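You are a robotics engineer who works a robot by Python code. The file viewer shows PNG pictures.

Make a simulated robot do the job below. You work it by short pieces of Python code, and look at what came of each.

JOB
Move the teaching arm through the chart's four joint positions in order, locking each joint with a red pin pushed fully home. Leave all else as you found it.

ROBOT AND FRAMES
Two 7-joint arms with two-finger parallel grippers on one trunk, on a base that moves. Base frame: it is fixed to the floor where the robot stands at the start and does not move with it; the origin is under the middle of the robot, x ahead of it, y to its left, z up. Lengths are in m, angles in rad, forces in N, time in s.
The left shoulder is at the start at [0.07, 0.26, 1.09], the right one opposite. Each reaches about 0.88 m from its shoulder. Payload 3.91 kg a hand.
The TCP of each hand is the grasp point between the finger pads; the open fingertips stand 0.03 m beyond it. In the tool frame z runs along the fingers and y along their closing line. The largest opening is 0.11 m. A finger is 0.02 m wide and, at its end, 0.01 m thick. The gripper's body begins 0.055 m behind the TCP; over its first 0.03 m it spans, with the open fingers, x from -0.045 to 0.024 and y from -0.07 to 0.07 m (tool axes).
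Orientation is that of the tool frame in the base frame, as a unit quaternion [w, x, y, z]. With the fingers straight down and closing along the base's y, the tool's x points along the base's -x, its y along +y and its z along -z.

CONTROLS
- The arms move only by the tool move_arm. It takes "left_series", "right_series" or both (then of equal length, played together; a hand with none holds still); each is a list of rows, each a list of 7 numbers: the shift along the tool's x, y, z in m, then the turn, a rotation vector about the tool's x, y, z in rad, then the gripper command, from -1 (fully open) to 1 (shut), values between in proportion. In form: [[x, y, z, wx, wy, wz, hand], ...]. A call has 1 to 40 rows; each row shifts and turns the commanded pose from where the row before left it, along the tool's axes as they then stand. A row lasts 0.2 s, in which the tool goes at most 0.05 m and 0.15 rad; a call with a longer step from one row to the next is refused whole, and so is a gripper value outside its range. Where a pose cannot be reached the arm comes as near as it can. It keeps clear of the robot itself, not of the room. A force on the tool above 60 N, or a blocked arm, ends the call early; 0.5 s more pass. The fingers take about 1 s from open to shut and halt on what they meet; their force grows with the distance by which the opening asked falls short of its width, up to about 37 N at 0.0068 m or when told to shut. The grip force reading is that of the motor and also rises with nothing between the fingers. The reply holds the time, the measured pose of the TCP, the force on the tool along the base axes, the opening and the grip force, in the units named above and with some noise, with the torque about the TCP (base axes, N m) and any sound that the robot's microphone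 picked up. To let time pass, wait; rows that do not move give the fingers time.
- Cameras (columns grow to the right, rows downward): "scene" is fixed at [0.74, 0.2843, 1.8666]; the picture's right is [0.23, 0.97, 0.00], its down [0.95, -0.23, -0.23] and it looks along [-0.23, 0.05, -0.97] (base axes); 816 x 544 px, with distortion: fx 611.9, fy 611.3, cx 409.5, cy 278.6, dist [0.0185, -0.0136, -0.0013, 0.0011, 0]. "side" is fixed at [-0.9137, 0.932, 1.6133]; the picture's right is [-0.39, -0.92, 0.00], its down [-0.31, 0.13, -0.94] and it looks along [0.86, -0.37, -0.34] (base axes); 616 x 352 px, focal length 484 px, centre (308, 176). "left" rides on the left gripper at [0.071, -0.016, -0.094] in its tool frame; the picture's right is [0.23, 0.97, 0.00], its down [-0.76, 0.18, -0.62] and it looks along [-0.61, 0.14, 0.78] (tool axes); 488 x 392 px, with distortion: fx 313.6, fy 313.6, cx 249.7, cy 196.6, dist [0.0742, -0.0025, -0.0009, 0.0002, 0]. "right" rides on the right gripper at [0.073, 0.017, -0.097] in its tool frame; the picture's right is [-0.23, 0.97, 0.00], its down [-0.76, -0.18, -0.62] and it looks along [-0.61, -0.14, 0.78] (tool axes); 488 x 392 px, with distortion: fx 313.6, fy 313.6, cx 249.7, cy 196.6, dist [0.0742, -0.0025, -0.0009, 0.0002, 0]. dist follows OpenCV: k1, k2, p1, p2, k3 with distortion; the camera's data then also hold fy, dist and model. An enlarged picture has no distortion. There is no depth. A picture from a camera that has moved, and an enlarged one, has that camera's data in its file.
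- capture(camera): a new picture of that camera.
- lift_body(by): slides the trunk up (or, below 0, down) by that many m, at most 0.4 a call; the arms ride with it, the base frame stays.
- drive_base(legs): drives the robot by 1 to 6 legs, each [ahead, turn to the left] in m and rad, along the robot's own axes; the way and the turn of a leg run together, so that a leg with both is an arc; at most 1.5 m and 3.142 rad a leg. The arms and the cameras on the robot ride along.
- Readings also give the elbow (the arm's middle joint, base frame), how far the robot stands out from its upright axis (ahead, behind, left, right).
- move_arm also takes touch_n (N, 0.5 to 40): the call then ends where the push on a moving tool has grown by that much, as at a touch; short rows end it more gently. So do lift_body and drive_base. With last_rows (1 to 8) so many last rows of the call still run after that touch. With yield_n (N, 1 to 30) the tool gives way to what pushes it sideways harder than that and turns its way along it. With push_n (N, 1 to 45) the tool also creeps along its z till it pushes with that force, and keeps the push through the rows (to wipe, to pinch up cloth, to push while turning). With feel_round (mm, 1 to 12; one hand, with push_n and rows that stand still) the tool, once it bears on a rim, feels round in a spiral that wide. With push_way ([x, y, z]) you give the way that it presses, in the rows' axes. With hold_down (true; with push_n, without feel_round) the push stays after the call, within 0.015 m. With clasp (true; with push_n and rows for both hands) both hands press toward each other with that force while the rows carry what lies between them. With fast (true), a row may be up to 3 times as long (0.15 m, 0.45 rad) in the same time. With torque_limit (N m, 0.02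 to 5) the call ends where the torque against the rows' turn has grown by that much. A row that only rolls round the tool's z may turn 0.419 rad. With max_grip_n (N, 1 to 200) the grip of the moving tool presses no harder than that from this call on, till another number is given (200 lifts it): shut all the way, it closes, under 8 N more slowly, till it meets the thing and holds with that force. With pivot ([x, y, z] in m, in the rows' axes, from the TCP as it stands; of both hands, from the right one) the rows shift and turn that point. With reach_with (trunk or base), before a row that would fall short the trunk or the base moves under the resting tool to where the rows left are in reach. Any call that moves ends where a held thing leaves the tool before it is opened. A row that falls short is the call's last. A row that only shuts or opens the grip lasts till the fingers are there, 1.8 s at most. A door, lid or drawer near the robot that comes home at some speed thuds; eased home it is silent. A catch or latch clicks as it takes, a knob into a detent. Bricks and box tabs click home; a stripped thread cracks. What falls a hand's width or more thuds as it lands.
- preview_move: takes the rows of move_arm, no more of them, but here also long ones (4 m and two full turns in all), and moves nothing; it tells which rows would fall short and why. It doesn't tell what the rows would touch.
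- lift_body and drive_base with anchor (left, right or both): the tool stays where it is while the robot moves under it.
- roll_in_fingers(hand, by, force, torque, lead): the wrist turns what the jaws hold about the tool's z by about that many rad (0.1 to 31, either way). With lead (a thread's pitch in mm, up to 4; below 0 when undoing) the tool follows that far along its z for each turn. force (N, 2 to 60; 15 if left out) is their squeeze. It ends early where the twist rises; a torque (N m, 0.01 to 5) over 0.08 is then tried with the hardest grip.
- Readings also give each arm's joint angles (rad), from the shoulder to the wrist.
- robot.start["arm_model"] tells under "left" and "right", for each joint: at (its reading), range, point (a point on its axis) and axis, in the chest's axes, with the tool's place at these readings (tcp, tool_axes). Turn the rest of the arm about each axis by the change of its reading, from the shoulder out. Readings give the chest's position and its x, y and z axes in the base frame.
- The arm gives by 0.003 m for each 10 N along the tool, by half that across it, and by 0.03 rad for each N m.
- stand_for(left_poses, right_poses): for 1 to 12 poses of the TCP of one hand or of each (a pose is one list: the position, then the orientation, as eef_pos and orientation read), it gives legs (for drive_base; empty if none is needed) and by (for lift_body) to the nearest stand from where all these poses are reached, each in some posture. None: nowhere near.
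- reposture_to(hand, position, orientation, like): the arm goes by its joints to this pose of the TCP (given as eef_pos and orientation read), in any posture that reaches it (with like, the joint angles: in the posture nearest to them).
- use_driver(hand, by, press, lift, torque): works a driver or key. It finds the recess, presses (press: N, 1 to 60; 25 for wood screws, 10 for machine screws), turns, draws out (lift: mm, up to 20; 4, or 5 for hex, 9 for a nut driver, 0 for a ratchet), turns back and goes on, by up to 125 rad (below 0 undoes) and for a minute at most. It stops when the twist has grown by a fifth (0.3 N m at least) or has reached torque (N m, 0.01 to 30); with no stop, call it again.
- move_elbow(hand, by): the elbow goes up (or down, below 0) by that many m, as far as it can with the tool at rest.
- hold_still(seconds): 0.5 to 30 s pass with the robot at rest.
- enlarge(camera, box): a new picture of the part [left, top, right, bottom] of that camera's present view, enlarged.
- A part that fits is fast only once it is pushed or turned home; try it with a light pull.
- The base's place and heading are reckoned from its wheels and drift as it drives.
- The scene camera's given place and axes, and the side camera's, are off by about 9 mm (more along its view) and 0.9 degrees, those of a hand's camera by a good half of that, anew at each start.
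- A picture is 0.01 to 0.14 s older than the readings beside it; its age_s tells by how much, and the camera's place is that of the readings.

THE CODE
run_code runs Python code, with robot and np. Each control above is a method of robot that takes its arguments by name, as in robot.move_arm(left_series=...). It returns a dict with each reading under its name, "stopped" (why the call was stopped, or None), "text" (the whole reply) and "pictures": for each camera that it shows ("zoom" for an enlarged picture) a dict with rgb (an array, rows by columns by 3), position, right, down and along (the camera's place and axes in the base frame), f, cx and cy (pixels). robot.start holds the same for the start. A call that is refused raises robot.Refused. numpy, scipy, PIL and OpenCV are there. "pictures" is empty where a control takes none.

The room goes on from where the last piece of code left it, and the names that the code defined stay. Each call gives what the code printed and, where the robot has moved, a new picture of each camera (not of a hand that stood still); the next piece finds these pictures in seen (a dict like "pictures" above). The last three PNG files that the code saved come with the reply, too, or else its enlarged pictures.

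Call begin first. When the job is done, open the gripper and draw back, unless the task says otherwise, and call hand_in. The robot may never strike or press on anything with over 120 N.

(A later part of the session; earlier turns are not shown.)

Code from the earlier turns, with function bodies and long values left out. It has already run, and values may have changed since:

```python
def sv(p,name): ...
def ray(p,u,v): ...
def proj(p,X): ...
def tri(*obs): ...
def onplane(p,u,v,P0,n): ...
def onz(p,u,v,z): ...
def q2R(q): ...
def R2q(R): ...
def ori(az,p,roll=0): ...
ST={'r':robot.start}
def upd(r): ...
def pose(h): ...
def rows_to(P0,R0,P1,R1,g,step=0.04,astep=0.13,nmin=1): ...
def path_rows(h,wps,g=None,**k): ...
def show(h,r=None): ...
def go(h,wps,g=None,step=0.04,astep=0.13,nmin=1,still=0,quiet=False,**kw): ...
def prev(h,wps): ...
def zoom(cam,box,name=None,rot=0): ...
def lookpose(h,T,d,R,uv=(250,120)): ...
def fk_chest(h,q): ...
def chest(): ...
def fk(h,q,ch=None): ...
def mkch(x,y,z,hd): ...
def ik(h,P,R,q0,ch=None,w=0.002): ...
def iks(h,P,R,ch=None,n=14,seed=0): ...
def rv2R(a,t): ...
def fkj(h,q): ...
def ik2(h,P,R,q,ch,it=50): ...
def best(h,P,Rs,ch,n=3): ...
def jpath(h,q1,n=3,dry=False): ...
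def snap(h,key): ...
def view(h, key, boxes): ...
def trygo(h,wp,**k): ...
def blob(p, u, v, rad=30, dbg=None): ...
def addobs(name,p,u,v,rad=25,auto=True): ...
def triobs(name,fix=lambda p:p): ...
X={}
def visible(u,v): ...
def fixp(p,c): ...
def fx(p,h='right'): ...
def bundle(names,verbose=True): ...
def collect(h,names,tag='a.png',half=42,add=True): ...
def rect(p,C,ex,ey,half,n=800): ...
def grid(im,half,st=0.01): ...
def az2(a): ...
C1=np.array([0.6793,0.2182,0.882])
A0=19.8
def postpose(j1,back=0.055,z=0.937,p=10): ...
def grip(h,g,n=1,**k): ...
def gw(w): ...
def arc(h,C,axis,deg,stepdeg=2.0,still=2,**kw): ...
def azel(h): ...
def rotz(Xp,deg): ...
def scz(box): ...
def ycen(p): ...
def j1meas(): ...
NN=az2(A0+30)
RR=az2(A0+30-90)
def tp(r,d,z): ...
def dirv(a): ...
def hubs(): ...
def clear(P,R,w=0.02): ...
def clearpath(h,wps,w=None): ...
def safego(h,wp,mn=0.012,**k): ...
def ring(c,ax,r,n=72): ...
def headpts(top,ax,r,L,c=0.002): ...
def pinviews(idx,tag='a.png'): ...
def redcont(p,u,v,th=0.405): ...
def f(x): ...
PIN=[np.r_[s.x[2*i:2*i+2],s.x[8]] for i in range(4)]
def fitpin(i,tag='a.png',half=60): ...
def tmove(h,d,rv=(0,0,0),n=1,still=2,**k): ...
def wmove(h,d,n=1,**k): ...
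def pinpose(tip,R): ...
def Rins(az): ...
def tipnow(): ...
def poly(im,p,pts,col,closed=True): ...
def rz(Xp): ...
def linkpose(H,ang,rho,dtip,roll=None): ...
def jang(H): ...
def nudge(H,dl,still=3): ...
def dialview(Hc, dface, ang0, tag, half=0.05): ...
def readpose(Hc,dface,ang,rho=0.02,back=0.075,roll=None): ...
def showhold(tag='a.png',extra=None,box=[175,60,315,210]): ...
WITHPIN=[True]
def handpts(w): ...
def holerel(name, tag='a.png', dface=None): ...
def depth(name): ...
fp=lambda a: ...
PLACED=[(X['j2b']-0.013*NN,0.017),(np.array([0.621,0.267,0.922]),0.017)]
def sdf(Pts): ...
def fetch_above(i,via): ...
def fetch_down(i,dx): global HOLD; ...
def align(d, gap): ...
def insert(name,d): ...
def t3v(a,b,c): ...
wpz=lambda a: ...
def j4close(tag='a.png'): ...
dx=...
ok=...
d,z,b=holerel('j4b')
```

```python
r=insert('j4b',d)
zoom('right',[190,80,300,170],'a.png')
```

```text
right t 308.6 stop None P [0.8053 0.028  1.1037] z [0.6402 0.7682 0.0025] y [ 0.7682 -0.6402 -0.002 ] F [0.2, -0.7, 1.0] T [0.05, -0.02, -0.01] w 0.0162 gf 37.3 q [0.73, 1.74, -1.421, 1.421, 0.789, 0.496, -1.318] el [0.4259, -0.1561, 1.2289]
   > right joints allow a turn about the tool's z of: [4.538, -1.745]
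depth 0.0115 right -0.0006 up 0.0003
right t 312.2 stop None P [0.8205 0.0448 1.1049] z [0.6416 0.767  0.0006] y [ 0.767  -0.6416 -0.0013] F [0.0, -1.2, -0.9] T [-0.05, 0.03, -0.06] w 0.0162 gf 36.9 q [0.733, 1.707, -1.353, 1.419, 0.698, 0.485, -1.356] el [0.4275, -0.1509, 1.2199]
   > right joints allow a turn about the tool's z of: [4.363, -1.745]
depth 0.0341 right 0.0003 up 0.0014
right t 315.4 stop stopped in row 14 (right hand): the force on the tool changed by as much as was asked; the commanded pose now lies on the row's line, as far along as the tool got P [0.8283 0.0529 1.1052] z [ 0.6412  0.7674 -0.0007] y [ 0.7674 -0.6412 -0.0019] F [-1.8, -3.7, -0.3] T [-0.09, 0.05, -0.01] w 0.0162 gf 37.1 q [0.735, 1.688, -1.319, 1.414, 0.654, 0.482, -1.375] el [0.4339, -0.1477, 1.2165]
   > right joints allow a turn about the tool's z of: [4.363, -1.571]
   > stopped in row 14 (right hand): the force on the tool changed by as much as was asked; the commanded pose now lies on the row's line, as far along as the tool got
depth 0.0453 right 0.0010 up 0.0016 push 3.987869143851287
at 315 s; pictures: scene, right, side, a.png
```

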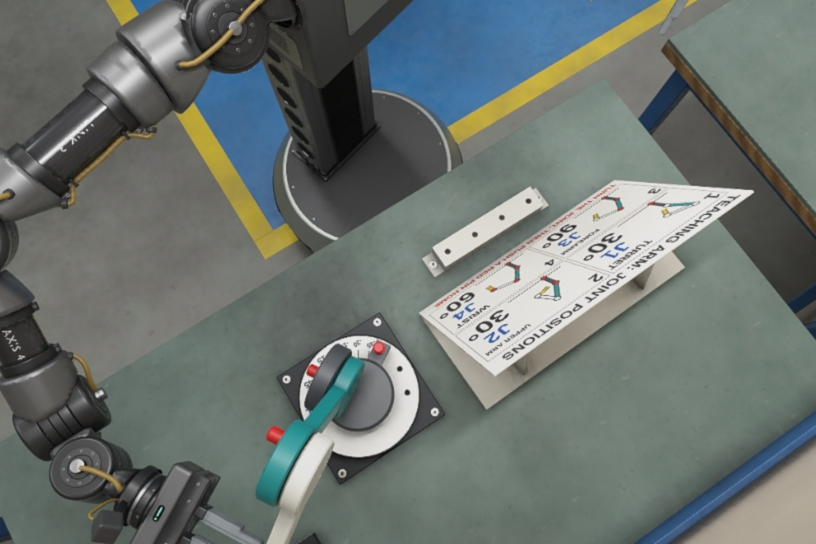

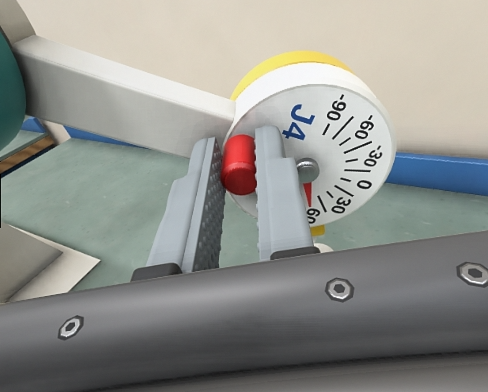

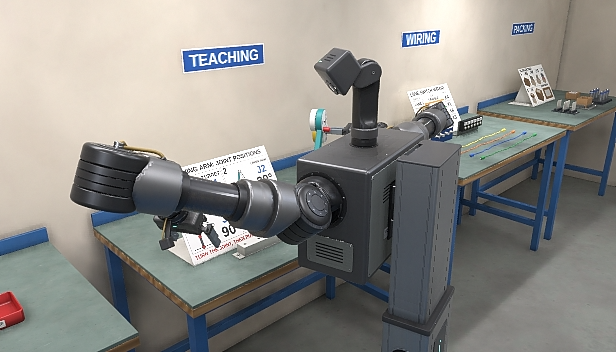

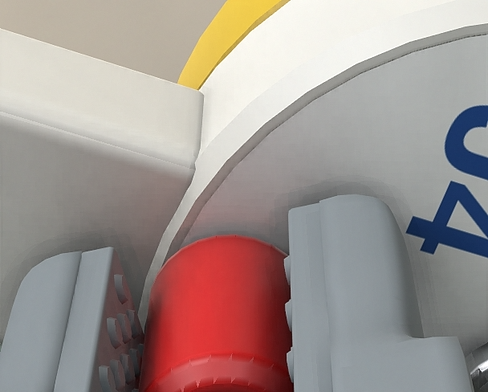

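```python
r=wmove('right',0.003*NN,n=3,touch_n=7,still=3);print(depth('j4b'))
F=-np.array(r['right_force'])@NN;print('push',F)
if F>5: r=wmove('right',-(F-4)*0.0004*NN,n=1,still=2);print(depth('j4b'))
grip('right',gw(0.032),n=3)
WITHPIN[0]=False
r=tmove('right',[0,0,-0.07],n=7,touch_n=5,still=2)
PLACED.append((X['j4b']-0.013*NN,0.017))
# side view: camera looks down steeply on the pins
R=ori(A0+30,35,180);P=lookpose('right',X['j4b']-0.01*NN,0.24,R,(250,150));print(P,rz(P),(P-C1)@NN,clear(P,R,0.032))
R=ori(A0+30,50,180);P=lookpose('right',X['j4b']-0.01*NN,0.27,R,(250,190));print(P,rz(P),(P-C1)@NN,clear(P,R,0.11))
```

```text
right t 316.8 stop None P [0.8284 0.053  1.1052] z [ 0.6402  0.7682 -0.0038] y [ 0.7682 -0.6402 -0.0018] F [-5.7, -6.0, -2.4] T [-0.06, 0.1, 0.02] w 0.0162 gf 36.7 q [0.735, 1.688, -1.314, 1.415, 0.646, 0.482, -1.379] el [0.4339, -0.1477, 1.2165]
   > right joints allow a turn about the tool's z of: [4.363, -1.571]
depth 0.0455 right 0.0009 up 0.0013
push 8.261884991834371
right t 317.5 stop None P [0.8283 0.053  1.1051] z [ 0.6426  0.7662 -0.0014] y [ 0.7662 -0.6426 -0.0038] F [-2.3, -6.2, -0.4] T [-0.08, 0.05, -0.04] w 0.0162 gf 37.4 q [0.733, 1.688, -1.318, 1.415, 0.653, 0.48, -1.379] el [0.4339, -0.1477, 1.2165]
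   > right joints allow a turn about the tool's z of: [4.363, -1.571]
depth 0.0454 right 0.0010 up 0.0014
right t 319.4 stop None P [0.8284 0.0532 1.1047] z [0.6416 0.767  0.0006] y [ 0.767  -0.6416 -0.0013] F [0.4, -0.5, -0.1] T [-0.01, 0.01, 0.01] w 0.0315 gf 0.1 q [0.733, 1.686, -1.321, 1.412, 0.661, 0.483, -1.374] el [0.4334, -0.1481, 1.2161]
   > right joints allow a turn about the tool's z of: [4.363, -1.571]
right t 322.8 stop None P [0.784  0.0007 1.1048] z [0.6397 0.7686 0.0012] y [ 0.7686 -0.6397 -0.0026] F [0.2, -0.4, 0.4] T [0.04, 0.0, 0.01] w 0.0315 gf 0.0 q [0.709, 1.789, -1.51, 1.422, 0.923, 0.51, -1.258] el [0.4095, -0.1602, 1.2384]
   > right joints allow a turn about the tool's z of: [5.236, -1.745]
[0.8084 0.0178 1.2018] [0.2279 1.2018] -0.06974353865577115 {'table': 0.3263686953898287, 'plate': 0.31483416452575874, 'turret': 0.30471579146051275, 'lug': 0.32798604009668353, 'dial2': 0.21911727597087105, 'teal': 0.06031492303664653, 'white': 0.06255095098293477, 'yellow': 0.08698586500426848, 'chart': 0.3539523048060337, 'rack': 0.5179490162295427, 'pins': 0.070194138982914, 'post': 0.20145886075161923}
[0.852  0.0543 1.2482] [0.2377 1.2482] -0.013729830143466232 {'table': 0.36878712116474677, 'plate': 0.34488128927922257, 'turret': 0.3276487502715058, 'lug': 0.35465625944454404, 'dial2': 0.23105764266879292, 'teal': 0.04077785458586007, 'white': 0.040792868134314514, 'yellow': 0.09781075588013202, 'chart': 0.31550992167864755, 'rack': 0.5033949787434764, 'pins': 0.1036590572882911, 'post': 0.23641049628861305}
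at 323 s; pictures: scene, right, side
```

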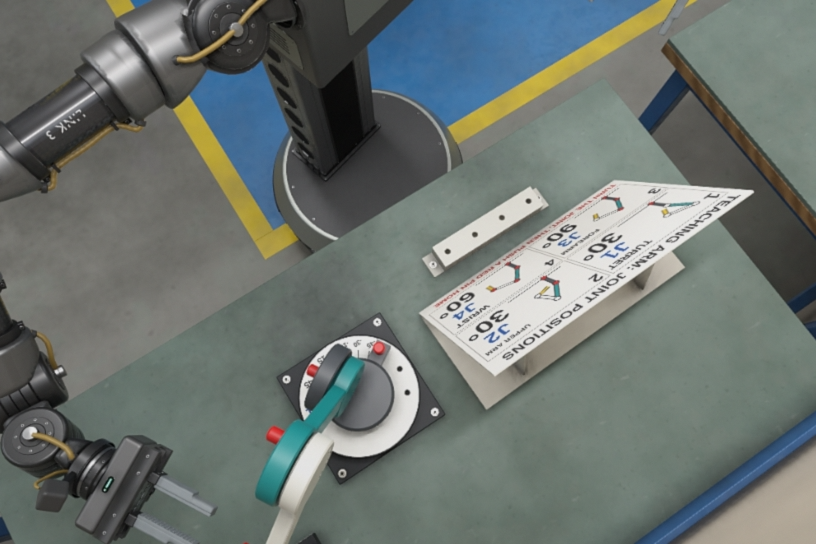

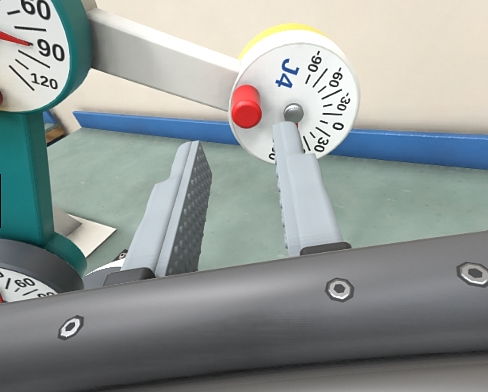

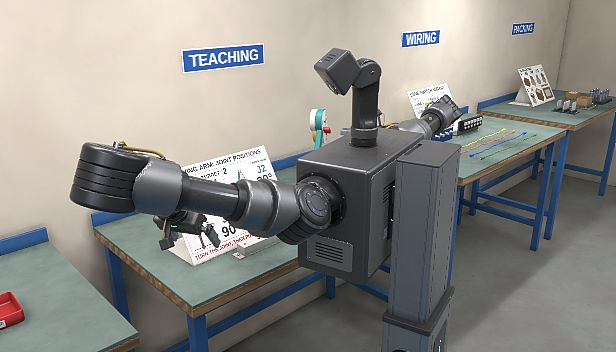

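```python
Rt=ori(A0+30,48,180)
wp=[(tp(0.21,-0.13,1.24),ori(A0+30,20,180)),(tp(0.18,-0.10,1.31),ori(A0+30,40,180)),(tp(0.15,-0.045,1.31),Rt)]
if safego('right',wp,g=-1.0,mn=0.03,still=3):
    p=fx(robot.capture(camera='right')['pictures']['right']);print(rz(p['position']),(p['position']-C1)@NN);tiles=[]
    for n in ('j2b','j3b','j4b'):
        u,v=proj(p,X[n]-0.005*NN)[0];print(n,u,v)
        u0=np.clip(u-42,0,404);v0=np.clip(v-34,0,324);tiles.append(zoom('right',[u0,v0,u0+84,v0+68])['rgb'])
    sv(np.hstack(tiles),'a.png')
```

```text
clear {'pins': 0.048}
every row is in reach
right t 325.6 stop None P [0.7655 0.0876 1.3111] z [ 0.4306  0.5111 -0.7439] y [ 0.7616 -0.6481 -0.0044] F [-0.8, 0.9, 0.0] T [-0.02, 0.0, -0.02] w 0.1101 gf 0.0 q [0.019, 2.499, -0.59, 1.47, 0.152, 0.895, -0.929] el [0.378, -0.0203, 1.4941]
   > right joints allow a turn about the tool's z of: [4.712, -2.094]
[0.1701 1.4296] -0.05524025106192377
j2b 187.4934051042133 228.25247329392204
j3b 202.26147237832842 197.64832249038935
j4b 337.3832707818908 145.7215458389952
at 326 s; pictures: scene, right, side, a.png
```

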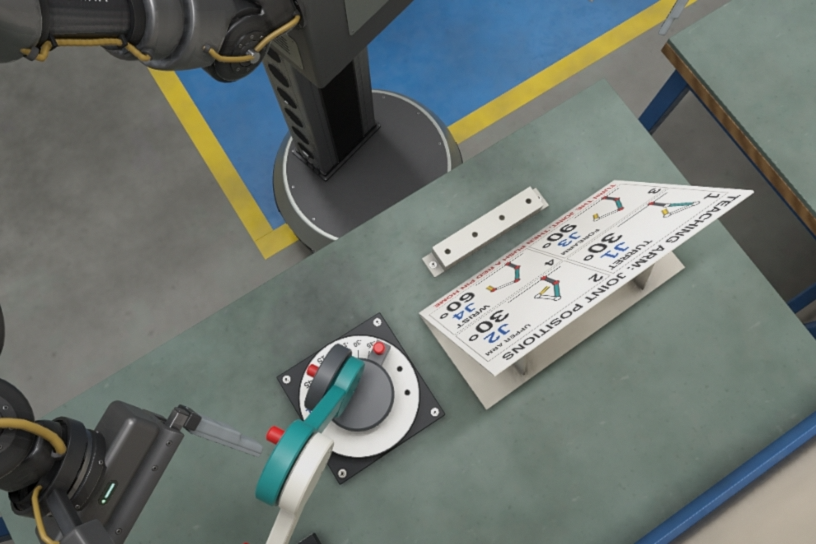

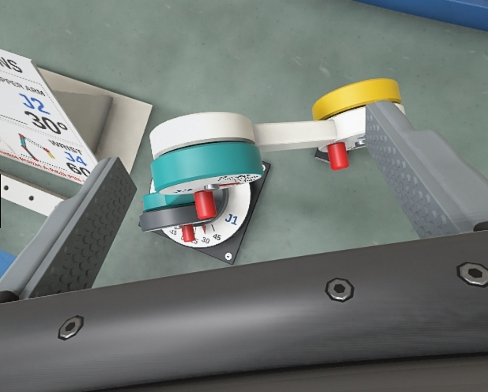

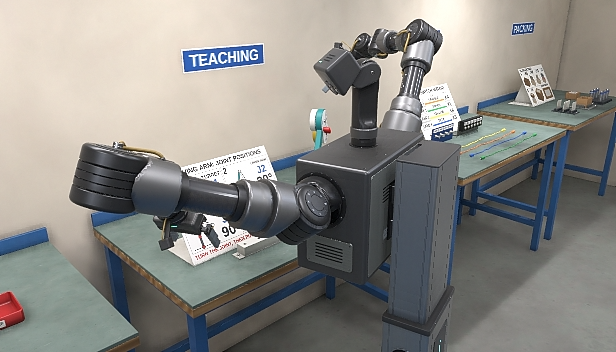

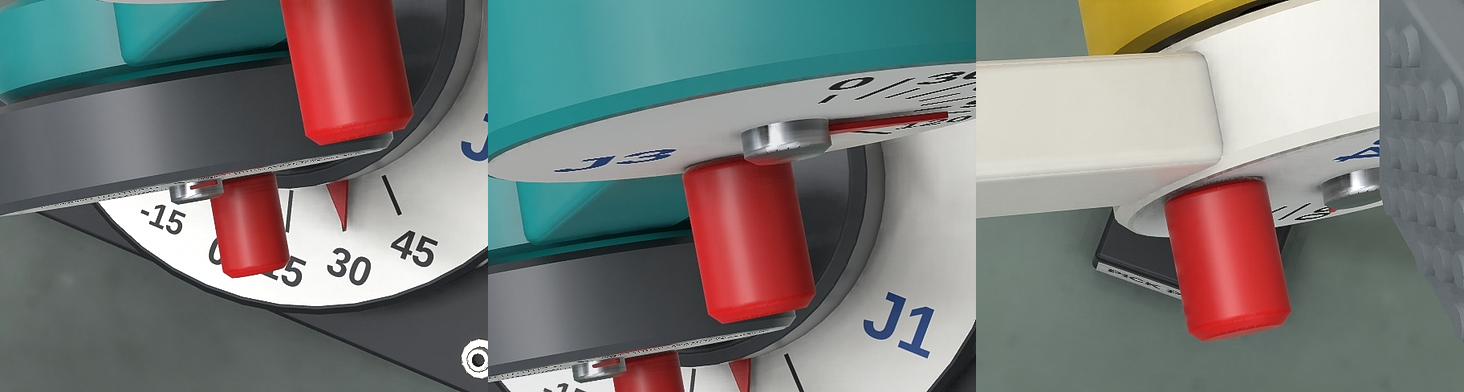

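```python
wp=[(tp(0.18,-0.14,1.30),ori(A0+30,30,180)),(tp(0.17,-0.22,1.18),ori(A0+30,0,180)),(tp(0.13,-0.27,1.10),ori(A0+30,-10,180))]
safego('right',wp,mn=0.03,still=3)
r=upd(robot.hold_still(seconds=3));show('right');show('left')
p=fx(robot.capture(camera='right')['pictures']['right']);tiles=[]
for c in [C1-0.04*NN-0.03*RR+[0,0,0.015],tp(0,-0.05,0.995),tp(0.1,-0.024,1.17),tp(0.247,0.007,1.08)]:
    u,v=proj(p,c)[0];print(u,v);u0=np.clip(u-55,0,378);v0=np.clip(v-44,0,304);tiles.append(zoom('right',[u0,v0,u0+110,v0+88])['rgb'])
sv(np.vstack([np.hstack(tiles[:2]),np.hstack(tiles[2:])]),'a.png')
pl=robot.capture(camera='left')['pictures']['left'];u,v=proj(pl,[0.621,0.266,0.92])[0];zoom('left',[u-41,v-33,u+41,v+33],'b.png',2)
```

```text
clear {}
every row is in reach
right t 328.7 stop None P [ 0.6052 -0.0726  1.0987] z [0.6316 0.7565 0.1697] y [ 0.7669 -0.6417  0.0062] F [0.6, -0.2, 0.0] T [0.03, 0.01, 0.01] w 0.1101 gf 0.1 q [1.499, 2.232, -2.176, 1.745, 0.843, 0.796, -1.491] el [0.2259, -0.2112, 1.1964]
   > right joints allow a turn about the tool's z of: [5.061, -1.571]
right t 331.7 stop None P [ 0.6053 -0.0725  1.0988] z [0.6361 0.753  0.1685] y [ 0.7633 -0.646   0.0052] F [0.0, -0.6, 0.2] T [0.0, 0.03, -0.02] w 0.1101 gf 0.0 q [1.497, 2.232, -2.176, 1.745, 0.841, 0.796, -1.491] el [0.2259, -0.2112, 1.1964]
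left t 331.7 stop None P [0.2121 0.7682 1.0591] z [ 0.4164 -0.3955 -0.8186] y [ 0.6827  0.7306 -0.0057] F [0.6, -0.1, -0.2] T [0.01, -0.01, -0.02] w 0.1101 gf 0.1 q [-0.684, 2.119, 0.679, 2.388, -0.578, 0.267, 1.59] el [-0.1208, 0.9409, 1.3474]
171.559058592633 257.5205970364478
166.21226235903805 197.4059430009761
208.39116467701777 9.688130586688885
361.9022532173427 69.99604041064318
at 332 s; pictures: scene, right, side, a.png, b.png
```

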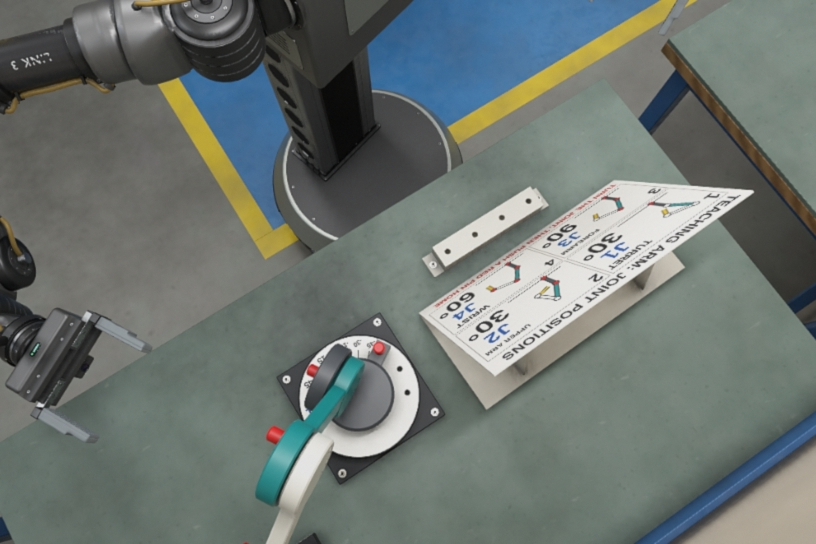

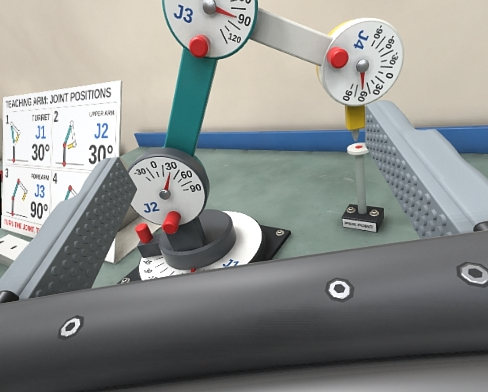

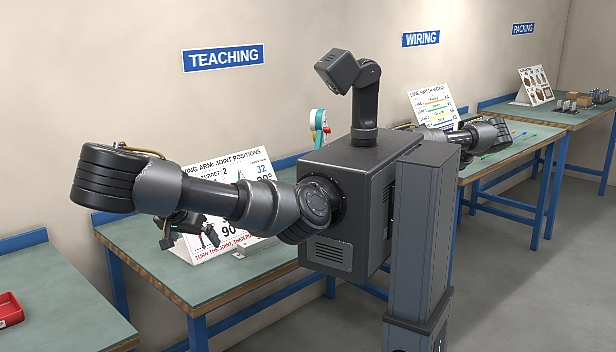

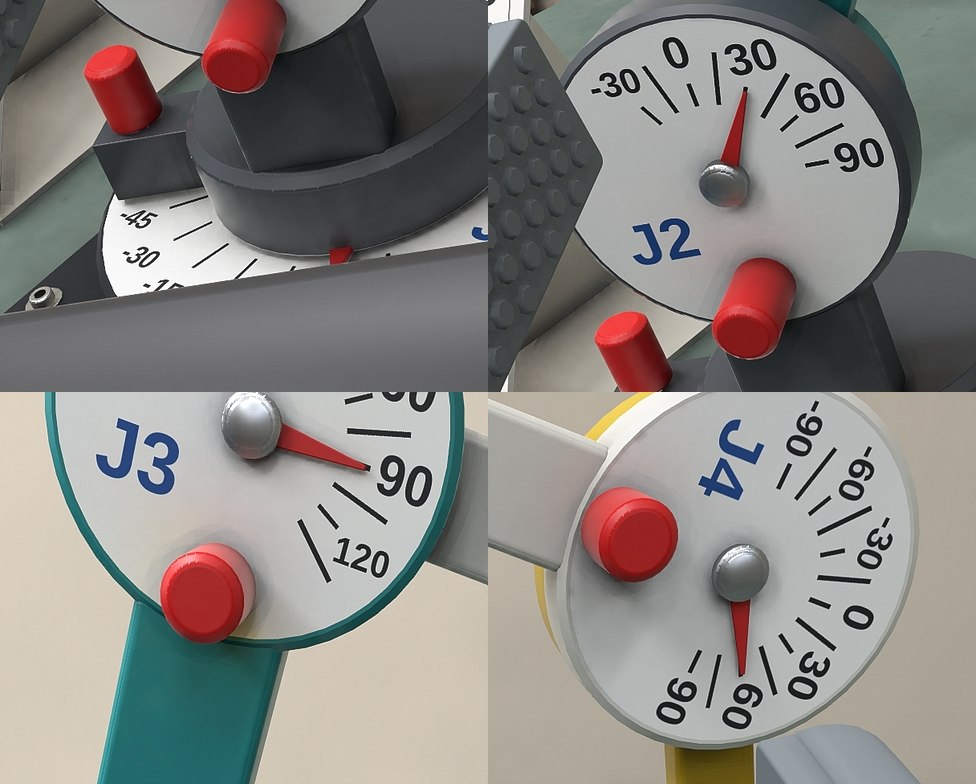

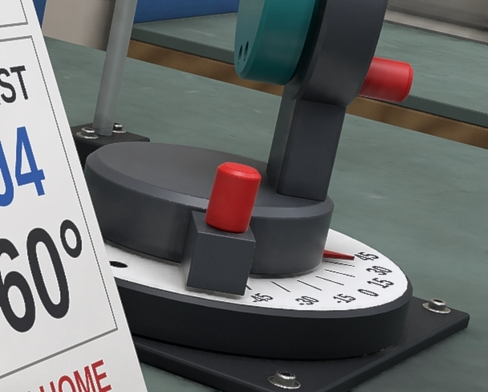

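Request:
hand_in()

```text
Handed in.
```

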